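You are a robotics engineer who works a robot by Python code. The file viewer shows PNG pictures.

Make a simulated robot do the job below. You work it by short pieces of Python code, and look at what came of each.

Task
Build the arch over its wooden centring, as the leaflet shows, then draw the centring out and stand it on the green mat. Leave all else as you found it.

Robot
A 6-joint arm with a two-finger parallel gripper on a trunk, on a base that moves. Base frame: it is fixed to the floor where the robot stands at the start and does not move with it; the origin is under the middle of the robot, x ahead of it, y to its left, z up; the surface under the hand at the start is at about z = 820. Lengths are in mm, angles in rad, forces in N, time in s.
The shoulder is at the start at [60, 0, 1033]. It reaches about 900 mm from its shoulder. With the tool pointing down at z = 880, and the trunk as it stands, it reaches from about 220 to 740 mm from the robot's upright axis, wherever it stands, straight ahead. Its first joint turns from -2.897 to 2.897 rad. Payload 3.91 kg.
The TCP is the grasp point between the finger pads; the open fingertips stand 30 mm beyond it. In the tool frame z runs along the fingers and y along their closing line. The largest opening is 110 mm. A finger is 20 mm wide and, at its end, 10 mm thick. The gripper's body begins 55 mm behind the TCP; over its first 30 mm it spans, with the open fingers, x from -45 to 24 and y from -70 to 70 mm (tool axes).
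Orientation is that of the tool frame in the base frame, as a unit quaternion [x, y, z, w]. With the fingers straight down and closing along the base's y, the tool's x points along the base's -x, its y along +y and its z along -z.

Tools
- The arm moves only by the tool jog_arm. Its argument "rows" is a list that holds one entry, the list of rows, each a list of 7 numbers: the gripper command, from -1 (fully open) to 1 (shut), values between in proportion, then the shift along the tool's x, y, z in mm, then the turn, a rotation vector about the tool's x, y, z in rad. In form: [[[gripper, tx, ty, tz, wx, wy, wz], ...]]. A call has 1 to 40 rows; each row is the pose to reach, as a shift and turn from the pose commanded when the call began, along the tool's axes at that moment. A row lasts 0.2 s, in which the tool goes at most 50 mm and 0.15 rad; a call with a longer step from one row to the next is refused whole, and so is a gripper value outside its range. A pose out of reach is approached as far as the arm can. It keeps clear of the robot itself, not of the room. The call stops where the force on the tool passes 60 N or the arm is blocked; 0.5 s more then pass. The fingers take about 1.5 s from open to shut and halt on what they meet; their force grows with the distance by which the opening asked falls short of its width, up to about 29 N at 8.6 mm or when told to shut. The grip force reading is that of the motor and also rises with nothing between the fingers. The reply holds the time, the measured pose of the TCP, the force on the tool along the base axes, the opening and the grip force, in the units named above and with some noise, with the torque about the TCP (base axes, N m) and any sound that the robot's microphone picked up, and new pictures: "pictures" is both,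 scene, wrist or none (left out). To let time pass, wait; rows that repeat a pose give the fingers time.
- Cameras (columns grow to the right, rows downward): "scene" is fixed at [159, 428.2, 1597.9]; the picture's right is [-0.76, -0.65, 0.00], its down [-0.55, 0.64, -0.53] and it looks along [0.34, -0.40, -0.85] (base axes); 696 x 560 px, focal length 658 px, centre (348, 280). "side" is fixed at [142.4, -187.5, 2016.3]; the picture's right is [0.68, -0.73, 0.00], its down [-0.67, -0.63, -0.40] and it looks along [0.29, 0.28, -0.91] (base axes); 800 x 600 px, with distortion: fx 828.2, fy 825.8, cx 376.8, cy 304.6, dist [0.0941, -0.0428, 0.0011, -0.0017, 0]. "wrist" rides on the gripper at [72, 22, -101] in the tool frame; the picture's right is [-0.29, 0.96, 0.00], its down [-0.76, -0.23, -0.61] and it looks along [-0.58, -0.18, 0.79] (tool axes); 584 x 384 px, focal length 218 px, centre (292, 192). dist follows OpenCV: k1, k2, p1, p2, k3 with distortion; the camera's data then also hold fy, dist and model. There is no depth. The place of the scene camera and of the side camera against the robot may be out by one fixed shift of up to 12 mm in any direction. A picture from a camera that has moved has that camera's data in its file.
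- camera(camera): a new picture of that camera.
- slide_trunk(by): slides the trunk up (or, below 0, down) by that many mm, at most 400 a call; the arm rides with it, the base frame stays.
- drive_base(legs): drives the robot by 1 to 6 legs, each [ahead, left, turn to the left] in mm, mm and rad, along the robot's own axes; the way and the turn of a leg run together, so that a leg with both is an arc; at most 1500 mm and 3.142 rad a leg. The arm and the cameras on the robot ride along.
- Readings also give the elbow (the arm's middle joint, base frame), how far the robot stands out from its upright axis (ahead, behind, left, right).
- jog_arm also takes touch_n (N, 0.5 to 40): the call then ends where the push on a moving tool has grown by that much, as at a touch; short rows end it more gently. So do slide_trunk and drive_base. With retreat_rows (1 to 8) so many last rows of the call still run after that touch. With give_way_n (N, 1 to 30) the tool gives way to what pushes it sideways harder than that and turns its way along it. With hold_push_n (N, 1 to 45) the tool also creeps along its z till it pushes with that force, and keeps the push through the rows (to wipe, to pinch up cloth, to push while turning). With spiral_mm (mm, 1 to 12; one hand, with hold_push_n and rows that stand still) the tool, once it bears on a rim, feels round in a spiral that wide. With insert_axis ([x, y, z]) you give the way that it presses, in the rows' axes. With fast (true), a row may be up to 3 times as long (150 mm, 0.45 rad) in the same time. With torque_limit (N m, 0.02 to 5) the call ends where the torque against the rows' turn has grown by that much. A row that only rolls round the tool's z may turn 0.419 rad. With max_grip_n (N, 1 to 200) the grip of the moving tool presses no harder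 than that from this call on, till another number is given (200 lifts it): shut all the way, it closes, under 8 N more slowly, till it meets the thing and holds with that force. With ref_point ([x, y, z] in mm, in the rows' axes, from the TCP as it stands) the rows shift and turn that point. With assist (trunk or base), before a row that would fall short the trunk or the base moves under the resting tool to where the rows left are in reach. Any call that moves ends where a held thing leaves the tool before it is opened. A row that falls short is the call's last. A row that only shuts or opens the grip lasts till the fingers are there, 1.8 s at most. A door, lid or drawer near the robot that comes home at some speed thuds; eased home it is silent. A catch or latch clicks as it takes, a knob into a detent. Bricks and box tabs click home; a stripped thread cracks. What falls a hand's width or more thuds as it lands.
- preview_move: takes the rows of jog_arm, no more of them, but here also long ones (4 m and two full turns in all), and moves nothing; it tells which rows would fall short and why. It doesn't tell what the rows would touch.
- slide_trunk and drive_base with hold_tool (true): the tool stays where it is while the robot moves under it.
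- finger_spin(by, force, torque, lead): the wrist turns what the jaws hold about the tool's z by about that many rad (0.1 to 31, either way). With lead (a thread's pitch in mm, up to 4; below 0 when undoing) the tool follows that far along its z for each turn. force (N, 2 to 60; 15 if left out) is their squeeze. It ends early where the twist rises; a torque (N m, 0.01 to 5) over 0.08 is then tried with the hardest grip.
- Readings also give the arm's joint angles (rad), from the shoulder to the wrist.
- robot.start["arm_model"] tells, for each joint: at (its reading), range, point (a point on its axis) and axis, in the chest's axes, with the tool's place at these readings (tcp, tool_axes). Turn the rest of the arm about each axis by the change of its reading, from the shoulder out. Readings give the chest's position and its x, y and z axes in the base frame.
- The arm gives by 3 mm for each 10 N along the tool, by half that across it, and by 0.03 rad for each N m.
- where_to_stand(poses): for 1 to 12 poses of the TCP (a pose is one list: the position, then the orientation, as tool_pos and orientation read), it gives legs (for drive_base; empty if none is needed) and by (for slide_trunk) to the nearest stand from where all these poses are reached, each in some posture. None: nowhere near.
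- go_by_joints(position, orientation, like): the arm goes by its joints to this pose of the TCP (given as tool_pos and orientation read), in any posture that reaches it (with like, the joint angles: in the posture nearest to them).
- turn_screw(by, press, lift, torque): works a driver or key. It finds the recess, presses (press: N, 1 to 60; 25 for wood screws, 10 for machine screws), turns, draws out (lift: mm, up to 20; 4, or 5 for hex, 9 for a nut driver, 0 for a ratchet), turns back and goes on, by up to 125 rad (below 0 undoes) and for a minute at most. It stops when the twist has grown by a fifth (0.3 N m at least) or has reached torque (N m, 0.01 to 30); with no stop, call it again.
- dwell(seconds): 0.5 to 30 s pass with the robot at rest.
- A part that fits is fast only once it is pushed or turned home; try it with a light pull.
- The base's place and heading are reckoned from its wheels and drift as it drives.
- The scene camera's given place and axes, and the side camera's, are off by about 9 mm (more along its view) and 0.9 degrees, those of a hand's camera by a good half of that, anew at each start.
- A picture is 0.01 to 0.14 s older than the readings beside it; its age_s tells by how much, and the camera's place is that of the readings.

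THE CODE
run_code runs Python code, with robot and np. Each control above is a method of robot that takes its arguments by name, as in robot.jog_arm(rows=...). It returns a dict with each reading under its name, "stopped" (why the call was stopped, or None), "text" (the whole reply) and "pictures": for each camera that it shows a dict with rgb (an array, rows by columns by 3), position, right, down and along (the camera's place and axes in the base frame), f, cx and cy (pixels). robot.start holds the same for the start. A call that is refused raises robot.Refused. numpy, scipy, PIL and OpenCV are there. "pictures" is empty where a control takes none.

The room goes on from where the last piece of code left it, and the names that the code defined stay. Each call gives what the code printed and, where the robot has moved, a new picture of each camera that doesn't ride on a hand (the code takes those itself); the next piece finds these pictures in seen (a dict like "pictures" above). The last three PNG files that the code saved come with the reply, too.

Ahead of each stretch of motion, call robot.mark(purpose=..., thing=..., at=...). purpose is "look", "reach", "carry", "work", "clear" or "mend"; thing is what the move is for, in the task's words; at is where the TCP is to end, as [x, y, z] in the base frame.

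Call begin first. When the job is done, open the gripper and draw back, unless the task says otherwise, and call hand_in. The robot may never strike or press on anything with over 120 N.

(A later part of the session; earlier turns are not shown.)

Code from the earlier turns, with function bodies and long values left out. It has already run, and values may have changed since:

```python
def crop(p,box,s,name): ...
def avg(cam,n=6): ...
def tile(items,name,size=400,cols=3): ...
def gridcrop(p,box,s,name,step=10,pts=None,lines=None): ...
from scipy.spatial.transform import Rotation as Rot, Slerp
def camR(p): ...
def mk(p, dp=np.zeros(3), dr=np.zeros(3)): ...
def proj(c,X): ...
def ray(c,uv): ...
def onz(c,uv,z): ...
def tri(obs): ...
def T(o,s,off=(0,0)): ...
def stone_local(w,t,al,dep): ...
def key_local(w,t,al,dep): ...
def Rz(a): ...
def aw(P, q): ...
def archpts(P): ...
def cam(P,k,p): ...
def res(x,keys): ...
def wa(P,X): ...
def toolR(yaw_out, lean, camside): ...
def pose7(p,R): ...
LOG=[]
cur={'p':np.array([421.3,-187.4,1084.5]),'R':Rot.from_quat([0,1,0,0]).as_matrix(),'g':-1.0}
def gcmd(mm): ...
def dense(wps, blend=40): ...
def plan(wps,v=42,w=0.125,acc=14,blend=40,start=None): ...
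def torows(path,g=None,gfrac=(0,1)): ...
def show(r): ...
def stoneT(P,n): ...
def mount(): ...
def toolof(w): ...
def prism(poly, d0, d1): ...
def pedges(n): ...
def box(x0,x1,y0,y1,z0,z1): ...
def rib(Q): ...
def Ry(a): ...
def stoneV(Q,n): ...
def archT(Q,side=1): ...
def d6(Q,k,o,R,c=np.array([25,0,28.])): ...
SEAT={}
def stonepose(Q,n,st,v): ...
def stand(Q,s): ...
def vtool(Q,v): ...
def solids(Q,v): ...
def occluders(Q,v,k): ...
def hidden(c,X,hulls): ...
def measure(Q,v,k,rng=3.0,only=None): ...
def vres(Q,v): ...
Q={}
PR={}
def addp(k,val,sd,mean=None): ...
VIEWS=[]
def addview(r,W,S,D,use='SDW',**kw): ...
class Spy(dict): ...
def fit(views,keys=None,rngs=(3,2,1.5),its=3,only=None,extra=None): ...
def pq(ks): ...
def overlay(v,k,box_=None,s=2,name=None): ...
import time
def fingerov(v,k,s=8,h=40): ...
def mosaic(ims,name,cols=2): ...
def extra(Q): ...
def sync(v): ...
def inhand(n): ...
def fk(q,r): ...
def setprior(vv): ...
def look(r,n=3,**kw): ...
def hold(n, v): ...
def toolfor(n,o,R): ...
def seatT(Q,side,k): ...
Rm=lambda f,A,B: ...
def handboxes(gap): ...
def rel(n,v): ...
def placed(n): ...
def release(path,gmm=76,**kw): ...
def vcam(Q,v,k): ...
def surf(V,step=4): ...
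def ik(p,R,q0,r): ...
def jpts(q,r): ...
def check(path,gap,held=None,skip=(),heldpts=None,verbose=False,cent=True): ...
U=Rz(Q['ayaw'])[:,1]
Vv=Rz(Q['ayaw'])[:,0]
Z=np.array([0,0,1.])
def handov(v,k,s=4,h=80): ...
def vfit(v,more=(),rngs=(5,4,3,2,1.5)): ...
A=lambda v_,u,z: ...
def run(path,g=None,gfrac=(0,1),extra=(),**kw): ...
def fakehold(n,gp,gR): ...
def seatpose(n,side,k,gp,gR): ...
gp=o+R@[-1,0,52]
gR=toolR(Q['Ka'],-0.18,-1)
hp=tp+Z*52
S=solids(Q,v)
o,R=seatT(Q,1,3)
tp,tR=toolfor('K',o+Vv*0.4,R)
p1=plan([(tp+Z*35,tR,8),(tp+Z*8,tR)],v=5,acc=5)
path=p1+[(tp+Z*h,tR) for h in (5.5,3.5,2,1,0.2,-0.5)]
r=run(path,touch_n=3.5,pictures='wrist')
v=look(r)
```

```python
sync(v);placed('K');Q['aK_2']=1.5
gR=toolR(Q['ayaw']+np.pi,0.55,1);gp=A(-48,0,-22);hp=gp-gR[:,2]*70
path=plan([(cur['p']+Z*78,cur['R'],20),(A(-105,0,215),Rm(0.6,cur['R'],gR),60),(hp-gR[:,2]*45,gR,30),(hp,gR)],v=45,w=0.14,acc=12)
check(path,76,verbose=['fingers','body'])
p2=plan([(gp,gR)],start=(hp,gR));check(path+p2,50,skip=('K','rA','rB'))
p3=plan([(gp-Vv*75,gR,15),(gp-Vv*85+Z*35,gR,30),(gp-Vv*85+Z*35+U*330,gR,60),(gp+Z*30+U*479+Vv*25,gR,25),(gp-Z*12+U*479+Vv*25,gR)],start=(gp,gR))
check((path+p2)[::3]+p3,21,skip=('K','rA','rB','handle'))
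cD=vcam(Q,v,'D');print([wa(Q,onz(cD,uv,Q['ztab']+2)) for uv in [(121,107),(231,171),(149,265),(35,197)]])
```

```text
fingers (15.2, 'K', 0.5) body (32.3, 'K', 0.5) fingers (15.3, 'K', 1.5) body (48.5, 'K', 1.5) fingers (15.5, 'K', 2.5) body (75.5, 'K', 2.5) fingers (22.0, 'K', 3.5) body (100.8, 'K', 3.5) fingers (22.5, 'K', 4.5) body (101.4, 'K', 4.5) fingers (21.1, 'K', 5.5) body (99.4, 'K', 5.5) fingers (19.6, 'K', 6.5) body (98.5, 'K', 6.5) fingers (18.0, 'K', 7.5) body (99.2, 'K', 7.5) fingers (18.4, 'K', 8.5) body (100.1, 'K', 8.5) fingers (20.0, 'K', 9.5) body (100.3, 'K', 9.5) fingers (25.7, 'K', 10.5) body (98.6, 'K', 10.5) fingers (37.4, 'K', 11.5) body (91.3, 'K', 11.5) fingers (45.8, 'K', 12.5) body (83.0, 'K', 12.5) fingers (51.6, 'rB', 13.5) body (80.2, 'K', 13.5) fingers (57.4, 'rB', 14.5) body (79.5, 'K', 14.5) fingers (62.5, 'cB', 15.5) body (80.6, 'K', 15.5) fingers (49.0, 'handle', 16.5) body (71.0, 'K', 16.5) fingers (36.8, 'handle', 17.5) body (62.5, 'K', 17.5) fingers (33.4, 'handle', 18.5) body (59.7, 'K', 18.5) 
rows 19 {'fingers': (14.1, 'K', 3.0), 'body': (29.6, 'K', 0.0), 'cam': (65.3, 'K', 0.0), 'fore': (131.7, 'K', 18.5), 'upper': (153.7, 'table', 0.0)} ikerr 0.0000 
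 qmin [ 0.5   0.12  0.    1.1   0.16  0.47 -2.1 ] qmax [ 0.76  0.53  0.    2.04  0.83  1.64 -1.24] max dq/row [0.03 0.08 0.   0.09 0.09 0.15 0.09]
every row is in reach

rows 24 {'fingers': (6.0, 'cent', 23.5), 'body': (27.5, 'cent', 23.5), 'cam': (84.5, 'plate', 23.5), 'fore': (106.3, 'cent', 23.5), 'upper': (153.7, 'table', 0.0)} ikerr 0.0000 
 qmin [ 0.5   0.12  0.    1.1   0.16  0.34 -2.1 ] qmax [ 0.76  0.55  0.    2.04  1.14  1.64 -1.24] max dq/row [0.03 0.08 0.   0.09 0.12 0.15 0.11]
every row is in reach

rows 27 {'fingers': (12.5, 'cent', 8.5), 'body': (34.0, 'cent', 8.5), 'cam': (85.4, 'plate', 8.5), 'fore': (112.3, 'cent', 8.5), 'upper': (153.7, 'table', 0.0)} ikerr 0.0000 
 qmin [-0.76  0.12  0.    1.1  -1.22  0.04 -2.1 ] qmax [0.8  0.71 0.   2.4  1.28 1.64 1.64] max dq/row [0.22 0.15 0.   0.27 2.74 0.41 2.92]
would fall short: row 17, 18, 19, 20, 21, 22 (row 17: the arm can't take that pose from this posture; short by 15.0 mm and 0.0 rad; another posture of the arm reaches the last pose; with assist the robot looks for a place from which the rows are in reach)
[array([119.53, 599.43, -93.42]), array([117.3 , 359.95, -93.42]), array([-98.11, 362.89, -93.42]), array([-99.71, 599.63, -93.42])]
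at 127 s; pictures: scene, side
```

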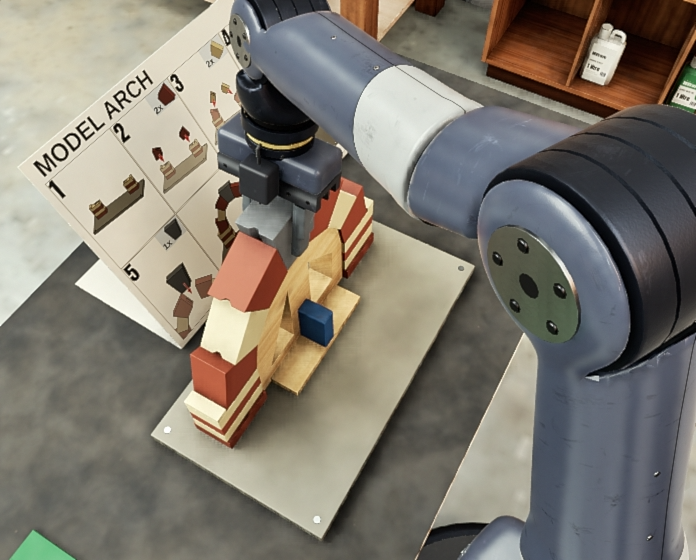

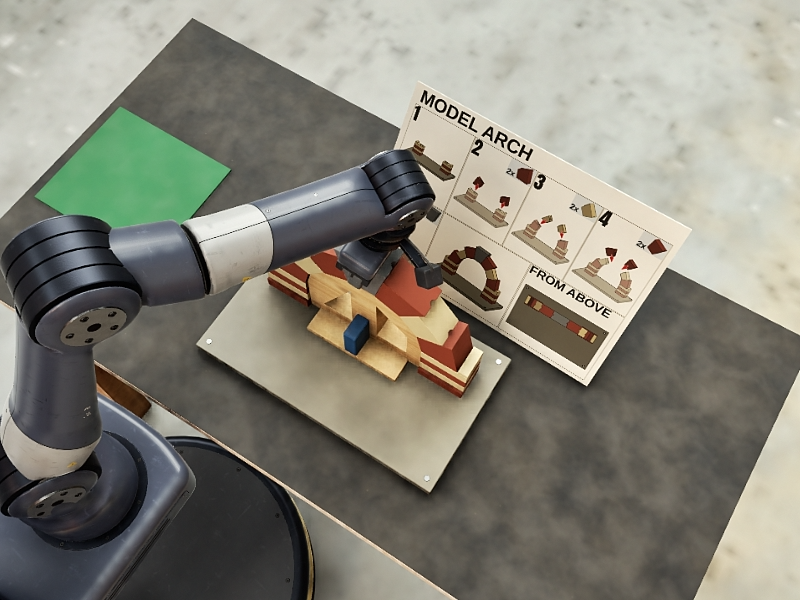

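```python
gR=toolR(Q['ayaw']+np.pi,0.42,1);gp=A(-46,0,-22);hp=gp-gR[:,2]*62
path=plan([(cur['p']+Z*88,cur['R'],20),(A(-110,0,228),Rm(0.55,cur['R'],gR),60),(hp-gR[:,2]*60,gR,35),(hp,gR)],v=45,w=0.14,acc=12)
check(path,76,verbose=['fingers'])
p2=plan([(gp,gR)],start=(hp,gR));check(path+p2,50,skip=('K',))
Sx=solids(Q,v);cp=(np.concatenate([surf(Sx[n][0],5) for n in ('cent','foot')])-gp)@gR
p3=plan([(gp-Vv*72,gR,10),(gp-Vv*78+Z*70+U*40,gR,40),(gp-Vv*78+Z*85+U*300,gR,60),(gp+Z*45+U*480+Vv*25,gR,30),(gp-Z*12+U*480+Vv*25,gR)],start=(gp,gR))
check((path+p2)[::-1][::3][::-1]+p3,21,skip=('K','handle'))
q=LOG[-1]['joint angles']
for i,(p,R) in enumerate(path+p2+p3):
    q,e=ik(p,R,q,LOG[-1])
    if i>=len(path+p2)-1: print(wa(Q,p),q)
```

```text
fingers (15.2, 'K', 0.5) fingers (15.3, 'K', 1.5) fingers (15.5, 'K', 2.5) fingers (31.3, 'K', 3.5) fingers (32.7, 'K', 4.5) fingers (31.3, 'K', 5.5) fingers (29.8, 'K', 6.5) fingers (28.3, 'K', 7.5) fingers (29.6, 'K', 8.5) fingers (30.5, 'K', 9.5) fingers (35.2, 'K', 10.5) fingers (42.0, 'K', 11.5) fingers (45.7, 'K', 12.5) fingers (48.2, 'rB', 13.5) fingers (50.8, 'rB', 14.5) fingers (51.6, 'cent', 15.5) fingers (41.3, 'cent', 16.5) fingers (31.8, 'handle', 17.5) fingers (29.4, 'handle', 18.5) 
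rows 19 {'fingers': (15.2, 'K', 0.0), 'body': (29.7, 'K', 0.0), 'cam': (65.4, 'K', 0.0), 'fore': (98.9, 'K', 18.5), 'upper': (153.7, 'table', 0.0)} ikerr 0.0000 
 qmin [ 0.5   0.13  0.    1.07  0.16  0.54 -2.1 ] qmax [ 0.71  0.53  0.    1.93  0.48  1.67 -0.94] max dq/row [0.03 0.08 0.   0.09 0.04 0.13 0.11]
every row is in reach

rows 24 {'fingers': (6.8, 'cent', 23.5), 'body': (14.7, 'cent', 23.5), 'cam': (82.1, 'handle', 23.5), 'fore': (71.3, 'rA', 23.5), 'upper': (153.7, 'table', 0.0)} ikerr 0.0000 
 qmin [ 0.5   0.13  0.    1.07  0.16  0.39 -2.1 ] qmax [ 0.71  0.56  0.    1.93  0.63  1.67 -0.94] max dq/row [0.03 0.08 0.   0.09 0.05 0.13 0.11]
every row is in reach

rows 27 {'fingers': (6.8, 'cent', 7.5), 'body': (14.7, 'cent', 7.5), 'cam': (100.8, 'plate', 7.5), 'fore': (71.3, 'rA', 7.5), 'upper': (153.7, 'table', 0.0)} ikerr 0.0000 
 qmin [-0.72  0.03  0.    1.12 -0.57  0.38 -2.09] qmax [0.71 0.72 0.   2.24 0.78 1.59 1.19] max dq/row [0.19 0.18 0.   0.24 0.18 0.39 0.33]
every row is in reach
[-46.  -0. -22.] [ 0.58  0.56  0.    1.91  0.63  0.39 -1.13]
[-52.79  -0.   -22.  ] [ 0.59  0.55  0.    1.92  0.64  0.39 -1.16]
[-73.14  -0.02 -22.  ] [ 0.63  0.52  0.    1.98  0.7   0.38 -1.24]
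[-107.07   -0.04  -22.  ] [ 0.69  0.47  0.    2.06  0.78  0.38 -1.39]
[-120.52   16.71    7.32] [ 0.68  0.34  0.    2.11  0.65  0.43 -1.24]
[-123.18   42.94   38.6 ] [ 0.61  0.21  0.    2.13  0.51  0.5  -1.02]
[-124.05   81.99   50.43] [ 0.48  0.13  0.    2.18  0.41  0.49 -0.8 ]
[-124.08  123.28   52.81] [ 0.32  0.08  0.    2.22  0.29  0.46 -0.55]
[-124.11  164.56   55.19] [ 0.14  0.05  0.    2.24  0.13  0.44 -0.24]
[-124.13  205.85   57.57] [-0.05  0.03  0.    2.24 -0.05  0.45  0.09]
[-124.05  247.13   59.9 ] [-0.23  0.04  0.    2.22 -0.21  0.48  0.41]
[-119.17  288.12   59.87] [-0.39  0.09  0.    2.17 -0.33  0.51  0.66]
[-106.78  327.31   56.05] [-0.51  0.18  0.    2.1  -0.41  0.53  0.83]
[-87.95 363.38  48.91] [-0.58  0.28  0.    2.   -0.45  0.55  0.94]
[-67.8  398.64  41.08] [-0.64  0.38  0.    1.9  -0.47  0.57  1.  ]
[-47.66 433.9   33.25] [-0.68  0.48  0.    1.78 -0.47  0.6   1.04]
[-27.98 468.34  22.59] [-0.71  0.58  0.    1.67 -0.47  0.63  1.06]
[-21.31 480.02  -6.86] [-0.72  0.66  0.    1.64 -0.52  0.58  1.12]
[-21.31 480.02 -27.21] [-0.72  0.7   0.    1.65 -0.56  0.54  1.17]
[-21.31 480.02 -34.  ] [-0.72  0.72  0.    1.65 -0.57  0.52  1.19]
at 127 s; pictures: scene, side
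```

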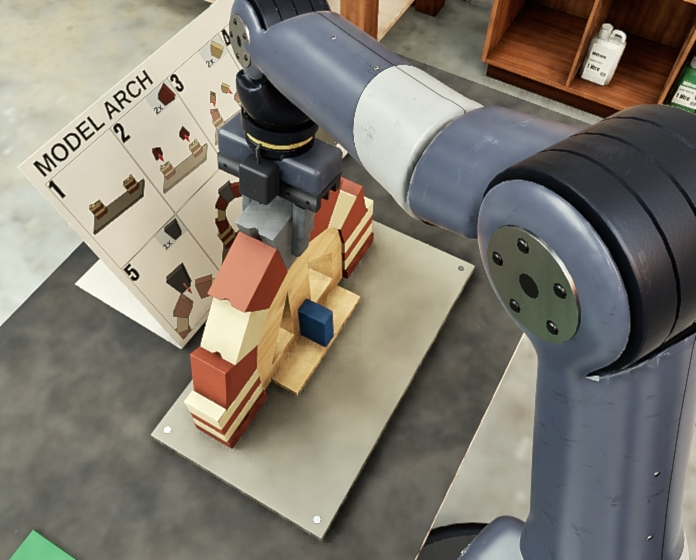

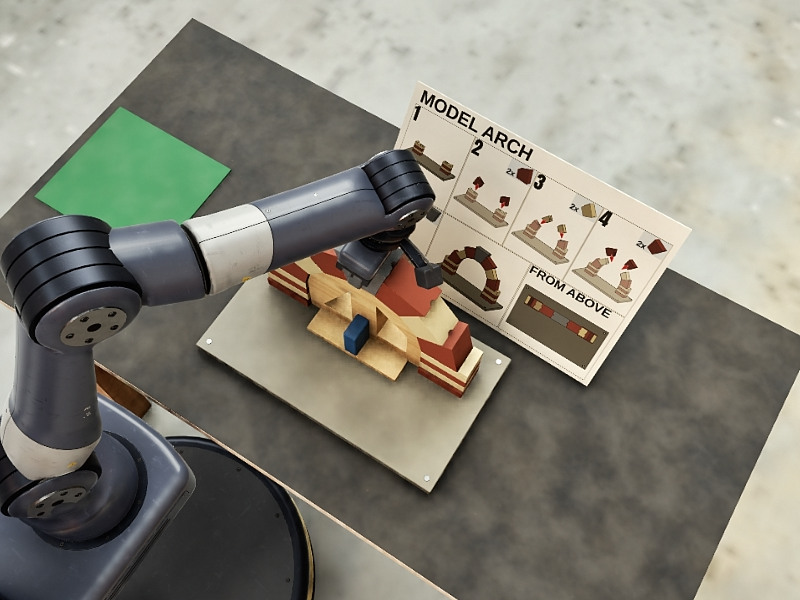

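```python
hp=gp-gR[:,2]*48
path=plan([(cur['p']+Z*88,cur['R'],20),(A(-112,0,228),Rm(0.55,cur['R'],gR),60),(hp-gR[:,2]*75,gR,35),(hp,gR)],v=45,w=0.14,acc=11)
check(path,76)
robot.mark(purpose='clear',thing='keystone',at=[float(a) for a in path[3][0]])
r=run([(cur['p'],cur['R'])],gcmd(76))
robot.mark(purpose='reach',thing='wooden centring, by its blue handle',at=[float(a) for a in gp])
r=run(path,gcmd(50),gfrac=(0.45,1),pictures='wrist');v=look(r);vfit(v,['aK'],rngs=(7,5,3,2,1.5));rel('K',v);print(vtool(Q,v)[0]-cur['p'])
overlay(v,'W',name='a.png');overlay(v,'S',(170,130,400,460),4,name='b.png');overlay(v,'D',(250,190,500,410),5,name='c.png')
```

```text
rows 20 {'fingers': (15.2, 'K', 0.0), 'body': (29.4, 'K', 0.0), 'cam': (65.1, 'K', 0.0), 'fore': (89.6, 'K', 19.5), 'upper': (153.7, 'table', 0.0)} ikerr 0.0000 
 qmin [ 0.5   0.13  0.    1.06  0.16  0.5  -2.1 ] qmax [ 0.71  0.53  0.    1.93  0.51  1.67 -0.92] max dq/row [0.03 0.09 0.   0.09 0.05 0.13 0.12]
every row is in reach
{'stopped': None, 'clock': 128.1, 'tool_pos': [484.2, 158.9, 1064.1], 'orientation': [0.768, -0.634, -0.064, -0.061], 'wrist_force': [-0.2, -0.3, -0.3], 'moment': [0.02, -0.02, -0.01], 'finger_gap': 75.7, 'finger_force': 0.1, 'joint angles': [0.499, 0.522, 0.0, 1.253, 0.162, 1.447, -2.101], 'chest position': [-27.1, 260.4, 1033.3]}
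{'mean force': [0.68, -0.26, -0.16], 'stops so far': 1}
{'stopped': None, 'clock': 132.6, 'tool_pos': [419.0, 149.4, 934.3], 'orientation': [-0.089, 0.974, 0.021, 0.209], 'wrist_force': [-0.2, -0.1, -1.1], 'moment': [-0.02, 0.0, 0.0], 'finger_gap': 49.5, 'finger_force': 0.0, 'joint angles': [0.611, 0.407, 0.0, 1.946, 0.527, 0.496, -1.038], 'chest position': [-27.4, 260.4, 1033.3]}
{'stops so far': 1}
tool [421.43 147.51 934.36] err to aim [-0.14  1.85 -0.61] [ 5.58 -2.04  0.05]
fit [('v33_', 1616, 0.15)]
aK_0 -0.38±0.17; aK_1 0.27±0.13; aK_2 0.68±0.25; aK_3 0.0009±0.0026; aK_4 0.0014±0.0045; aK_5 -0.0002±0.0034; v33_0 2.30±0.09; v33_1 0.88±0.14; v33_2 0.27±0.08; v33_3 0.0032±0.0006; v33_4 0.0021±0.0012; v33_5 0.0031±0.0006
K from seat (out, across, up) [-0.38  0.27  0.68] mrad [ 0.94  1.4  -0.16]
[-1.37  2.32 -2.05]
at 133 s; pictures: scene, side, a.png, b.png, c.png
```

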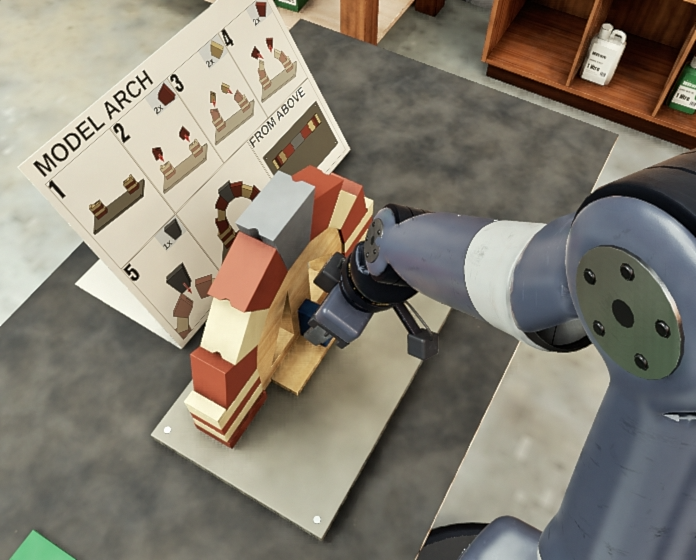

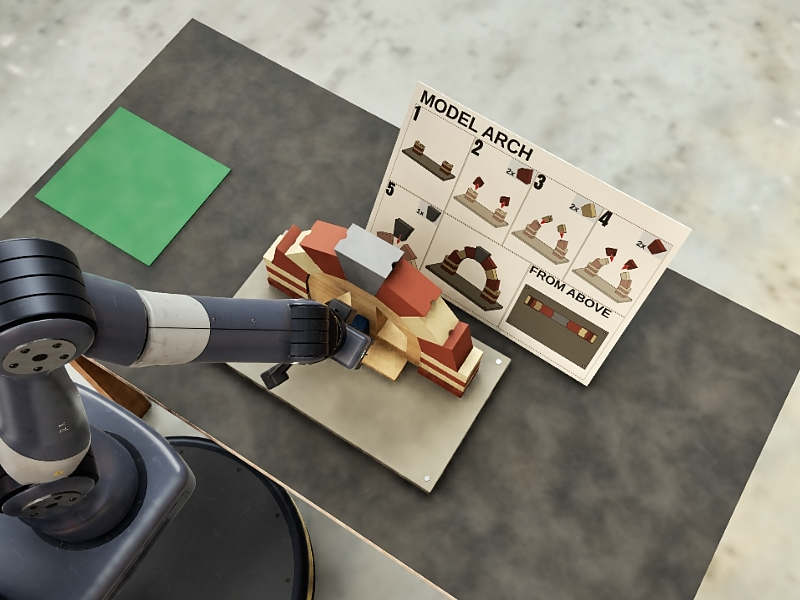

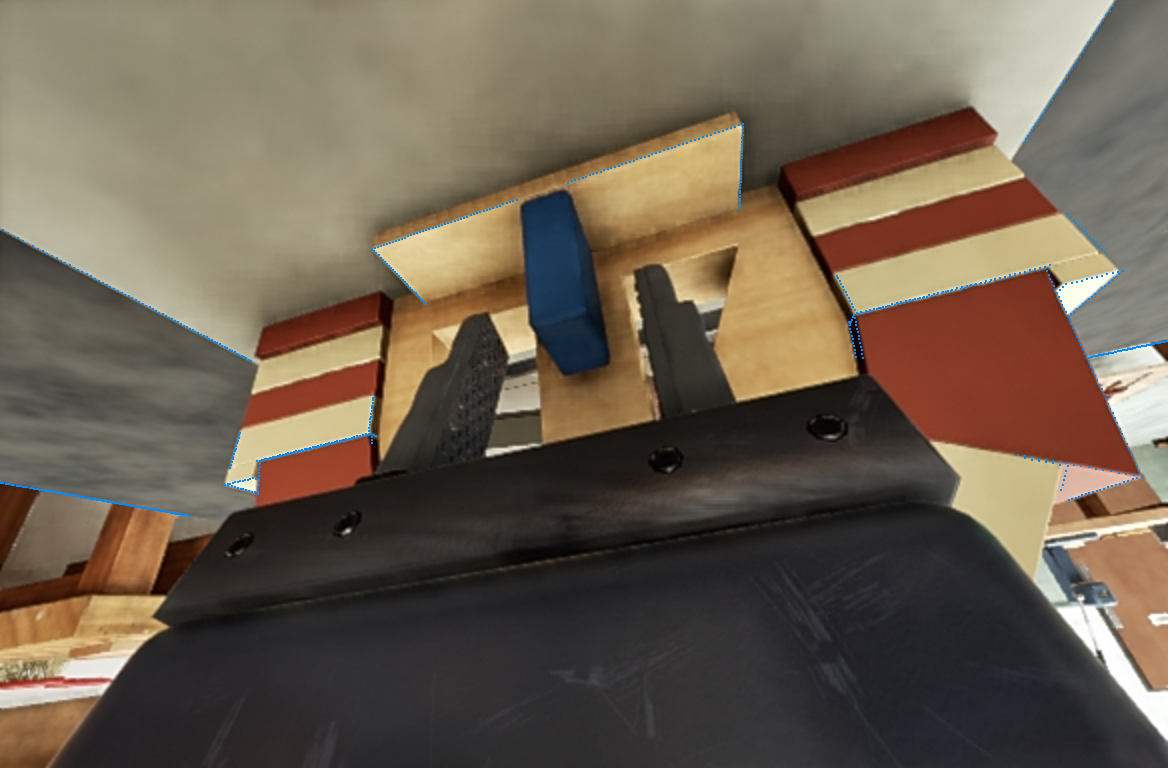

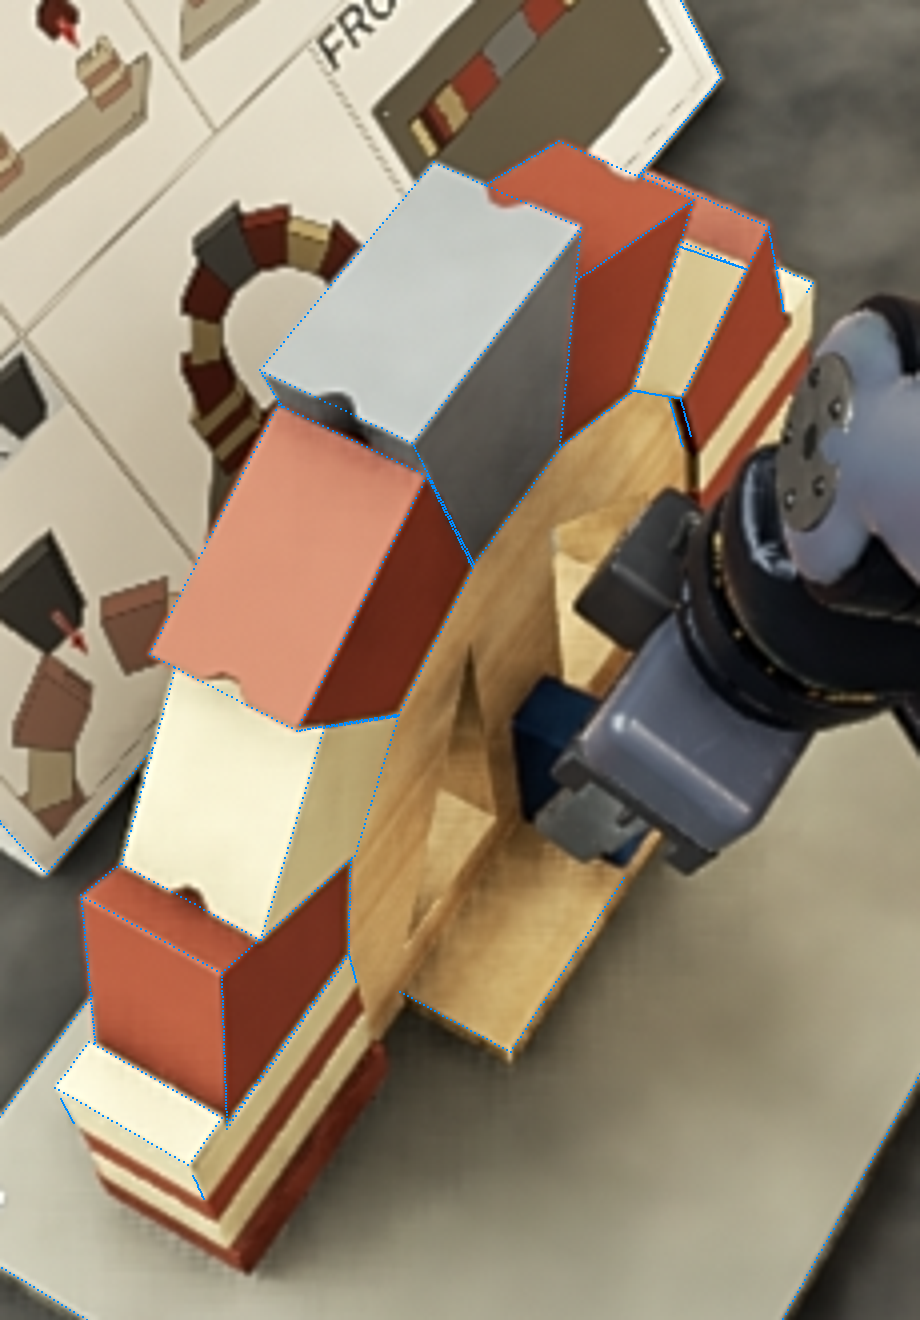

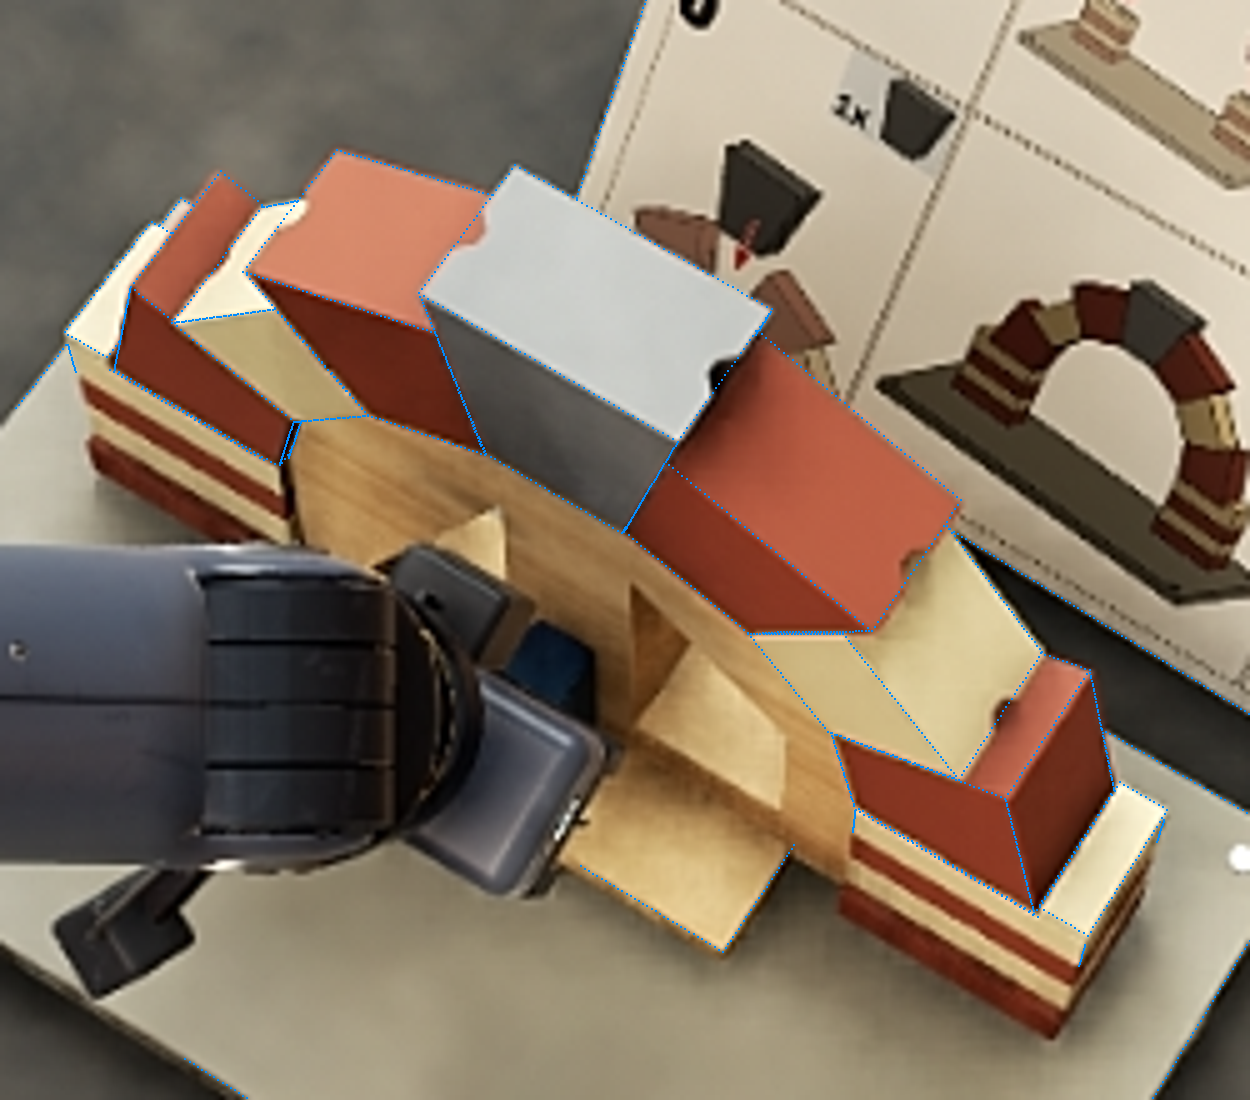

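```python
t0=time.time()
for vv in VIEWS: vv['use']='SDW'
ks=fit(VIEWS,rngs=(1.5,),its=8,extra=extra);pq([k for k in ks if k[0] in 'WSD' or k in ('ax','ay','ayaw','zt','cu','cv','cyaw','Rc','cz','Ri','li','zp','ztab','R')]);print(time.time()-t0)
for n in SEAT: rel(n,v)
sync(v);gR=toolR(Q['ayaw']+Q['cyaw']+np.pi,0.42,1);gp=A(-46,Q['cu'],-22)
r=run(plan([(gp,gR)],v=14,acc=6),gcmd(36),pictures='wrist');v=look(r);vfit(v)
p,R=vtool(Q,v);print('hand in arch frame',wa(Q,p),Rz(Q['ayaw']).T@Rot.from_matrix(R@gR.T).as_rotvec()*1000)
overlay(v,'W',name='a.png')
```

```text
fit [('v0_', 2003, 0.11), ('v1_', 1989, 0.1), ('v2_', 1842, 0.1), ('v3_', 1529, 0.11), ('v4_', 1438, 0.11), ('v5_', 1999, 0.1), ('v6_', 1868, 0.1), ('v7_', 1736, 0.09), ('v8_', 1673, 0.1), ('v9_', 1683, 0.1), ('v10_', 1608, 0.1), ('v11_', 1823, 0.09), ('v12_', 1740, 0.09), ('v13_', 1636, 0.1), ('v14_', 1586, 0.1), ('v15_', 1780, 0.1), ('v16_', 1706, 0.09), ('v17_', 1547, 0.09), ('v18_', 1484, 0.09), ('v19_', 1693, 0.1), ('v20_', 1545, 0.1), ('v21_', 1171, 0.09), ('v22_', 1104, 0.1), ('v23_', 1450, 0.1), ('v24_', 1408, 0.1), ('v25_', 1502, 0.09), ('v26_', 1111, 0.09), ('v27_', 1210, 0.09), ('v28_', 1199, 0.1), ('v29_', 1254, 0.09), ('v30_', 1208, 0.09), ('v31_', 1416, 0.12), ('v32_', 1197, 0.13), ('v33_', 1616, 0.12)]
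S0 -4.81±0.49; S1 0.58±0.31; S2 -2.54±0.47; S3 0.0122±0.0001; S4 0.0062±0.0004; S5 0.0048±0.0006; D0 -3.77±0.42; D1 3.36±0.36; D2 -8.13±0.58; D3 0.0030±0.0002; D4 -0.0027±0.0004; D5 0.0026±0.0007; W0 6.40±0.11; W1 2.63±0.17; W2 -1.20±0.22; W3 -0.0017±0.0004; W4 -0.0033±0.0005; W5 0.0004±0.0005; ax 486.03±0.31; ay 157.27±0.29; zt 914.88±0.27; Ri 100.70±0.08; li 160.65±0.09; ztab 818.81±0.28; zp 833.77±0.28; ayaw 0.1812±0.0007; R 98.95±0.09; Rc 99.00±0.09; cz -0.30±0.13; cu 0.04±0.03; cv -0.07±0.04; cyaw 0.0013±0.0003
37.4778618812561
rC from seat (out, across, up) [ 0.25 -0.23  0.12] mrad [0.12 0.1  0.55]
rD from seat (out, across, up) [-0.18  0.23  0.05] mrad [-0.49 -0.19 -4.34]
cA from seat (out, across, up) [-0.65  0.13  0.47] mrad [-4.19  9.96  3.78]
cB from seat (out, across, up) [-0.81  0.43 -0.18] mrad [ 2.53 -7.92  1.63]
rA from seat (out, across, up) [-1.13  0.18  0.07] mrad [ 0.18 -3.76 -2.18]
rB from seat (out, across, up) [-0.68  0.54  0.13] mrad [ -3.81 -12.77   1.91]
K from seat (out, across, up) [-0.29  0.42  0.2 ] mrad [0.43 0.58 0.36]
{'stopped': None, 'clock': 134.0, 'tool_pos': [439.4, 151.2, 892.7], 'orientation': [-0.09, 0.974, 0.022, 0.209], 'wrist_force': [1.2, 0.6, 0.3], 'moment': [0.03, 0.03, 0.0], 'finger_gap': 35.6, 'finger_force': 0.1, 'joint angles': [0.585, 0.543, 0.0, 1.915, 0.635, 0.398, -1.138], 'chest position': [-27.3, 260.4, 1033.3]}
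{'stops so far': 1}
tool [441.74 149.11 893.23] err to aim [0.97 0.08 0.35] [ 5.25 -1.71  1.64]
fit [('v34_', 1432, 0.12)]
v34_0 2.08±0.09; v34_1 0.44±0.10; v34_2 -1.33±0.10; v34_3 0.0004±0.0008; v34_4 -0.0021±0.0015; v34_5 0.0017±0.0008
hand in arch frame [-46.31   0.08 -21.8 ] [ 5.08 -3.65  1.09]
at 134 s; pictures: scene, side, a.png
```

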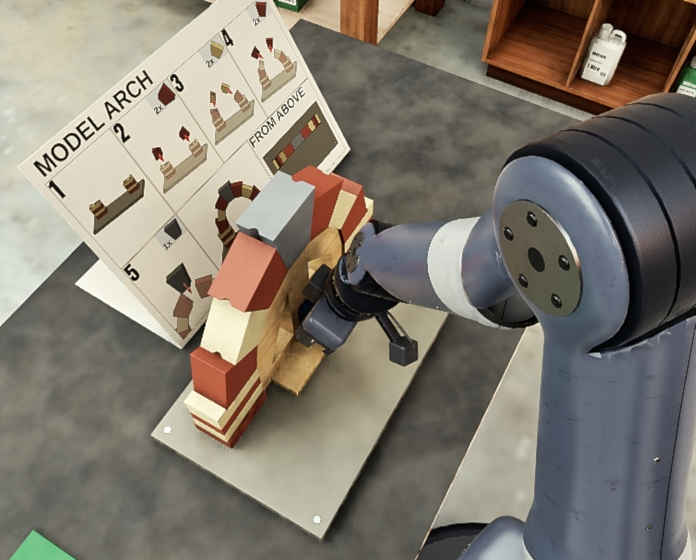

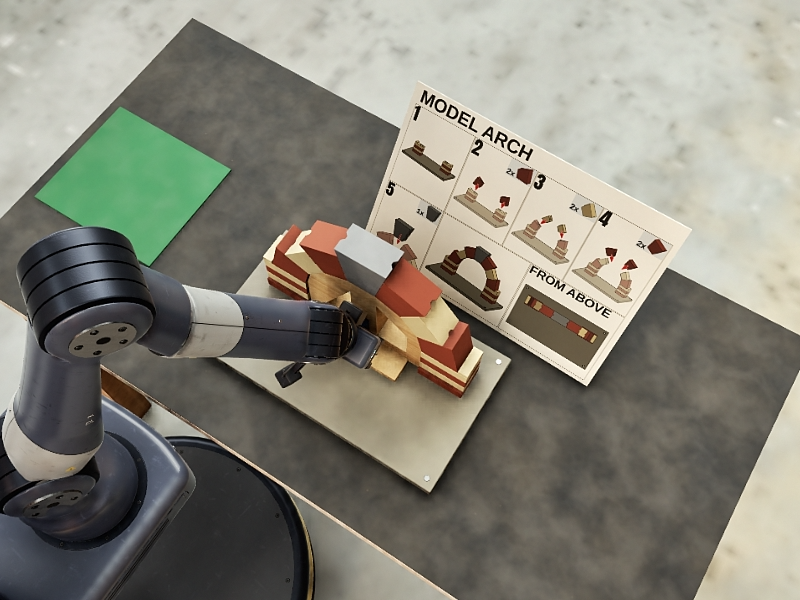

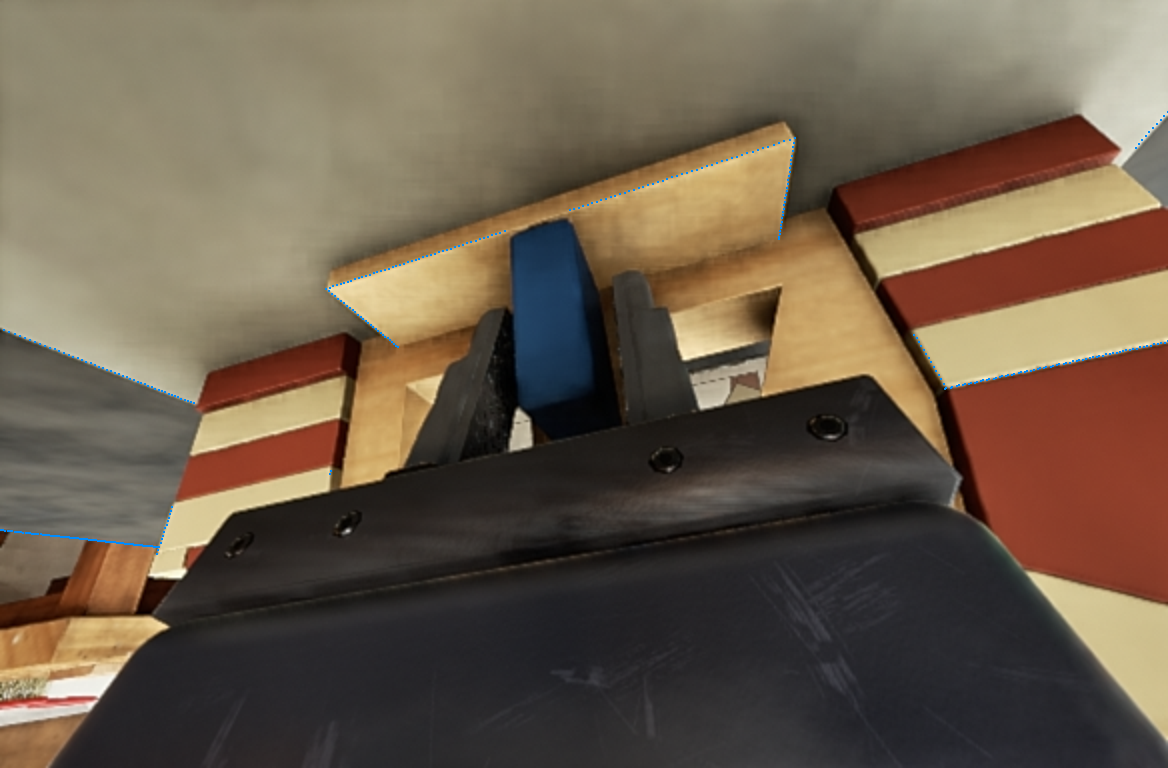

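```python
sync(v);Q0=dict(Q);vgrip=v;pg,Rg=cur['p'].copy(),cur['R'].copy()
U=Rz(Q['ayaw'])[:,1];Vv=Rz(Q['ayaw'])[:,0]
r=run([(cur['p'],cur['R'])],1)
robot.mark(purpose='work',thing='draw the centring out from under the arch',at=[float(a) for a in pg-Vv*72])
path=[(pg-Vv*d-Z*h,Rg) for d,h in ((0.6,0.3),(2,0.6),(4,0.7),(6.5,0.7),(9,0.7),(11,0.7),(12,0.7))]
r=run(path,touch_n=14,pictures='wrist');v=look(r)
Q['cv']=-12
for k,s in (('cv',3),('cu',2),('cyaw',0.02)): PR[k]=(Q[k],s)
def archstate(v):
    vfit(v,['cv','cu','cyaw'],rngs=(3,2,1.5))
    for n in ('rC','rD'): PR[f'a{n}_2']=(0.1,0.3);PR[f'a{n}_3']=(0,0.005);PR[f'a{n}_4']=(0,0.005)
    fit([v],keys=lambda k:k[0]=='a' and k[-2]=='_',rngs=(3,2,1.5),its=5)
    for n in ('rC','cB','rA','K','rB','cA','rD'): rel(n,v)
    p,R=vtool(Q,v);print('hand in arch frame',wa(Q,p),Rz(Q['ayaw']).T@Rot.from_matrix(R@Rg.T).as_rotvec()*1000)
archstate(v)
overlay(v,'W',name='a.png');overlay(v,'S',(170,130,400,460),4,name='b.png');overlay(v,'D',(250,190,500,410),5,name='c.png')
```

```text
{'stopped': None, 'clock': 134.8, 'tool_pos': [438.1, 150.9, 892.8], 'orientation': [-0.09, 0.974, 0.02, 0.209], 'wrist_force': [-1.0, -0.5, 1.4], 'moment': [-0.05, -0.06, 0.02], 'finger_gap': 22.0, 'finger_force': 29.9, 'joint angles': [0.585, 0.541, 0.0, 1.915, 0.63, 0.398, -1.134], 'chest position': [-27.5, 260.4, 1033.3]}
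{'mean force': [-0.57, 0.06, 0.19], 'stops so far': 1}
{'stopped': None, 'clock': 136.7, 'tool_pos': [429.6, 147.7, 893.9], 'orientation': [-0.09, 0.974, 0.02, 0.209], 'wrist_force': [3.5, 0.0, 4.8], 'moment': [0.04, 0.04, 0.09], 'finger_gap': 22.0, 'finger_force': 29.1, 'joint angles': [0.604, 0.525, 0.0, 1.944, 0.658, 0.393, -1.182], 'chest position': [-27.3, 260.6, 1033.3]}
{'stops so far': 1}
tool [430.78 145.92 894.35] err to aim [ 2.13 -0.93  1.97] [-3.69 -0.16  0.93]
fit [('v35_', 1541, 0.13)]
cu -0.80±0.17; cv -10.69±0.11; cyaw 0.0025±0.0016; v35_0 0.61±0.15; v35_1 0.38±0.18; v35_2 0.07±0.13; v35_3 0.0018±0.0008; v35_4 -0.0007±0.0015; v35_5 0.0018±0.0013
fit [('v35_', 1564, 0.09)]
rC from seat (out, across, up) [ 0.24 -0.14  0.07] mrad [-0.98 -2.32 -4.19]
cB from seat (out, across, up) [-0.62  0.38 -0.03] mrad [ 1.28 -3.71  9.22]
rA from seat (out, across, up) [-1.39  0.06 -0.2 ] mrad [ 3.57 -1.37 -4.42]
K from seat (out, across, up) [-0.35  0.38 -0.05] mrad [-1.4   0.64  1.56]
rB from seat (out, across, up) [-0.33  0.15  0.18] mrad [-0.12 -0.09  2.43]
cA from seat (out, across, up) [ 0.85 -0.1   0.74] mrad [-6.59  0.45  1.54]
rD from seat (out, across, up) [0.78 0.31 0.02] mrad [-1.08  0.7  -2.08]
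hand in arch frame [-57.31  -0.89 -21.24] [-3.28  0.66 -0.13]
at 137 s; pictures: scene, side, a.png, b.png, c.png
```

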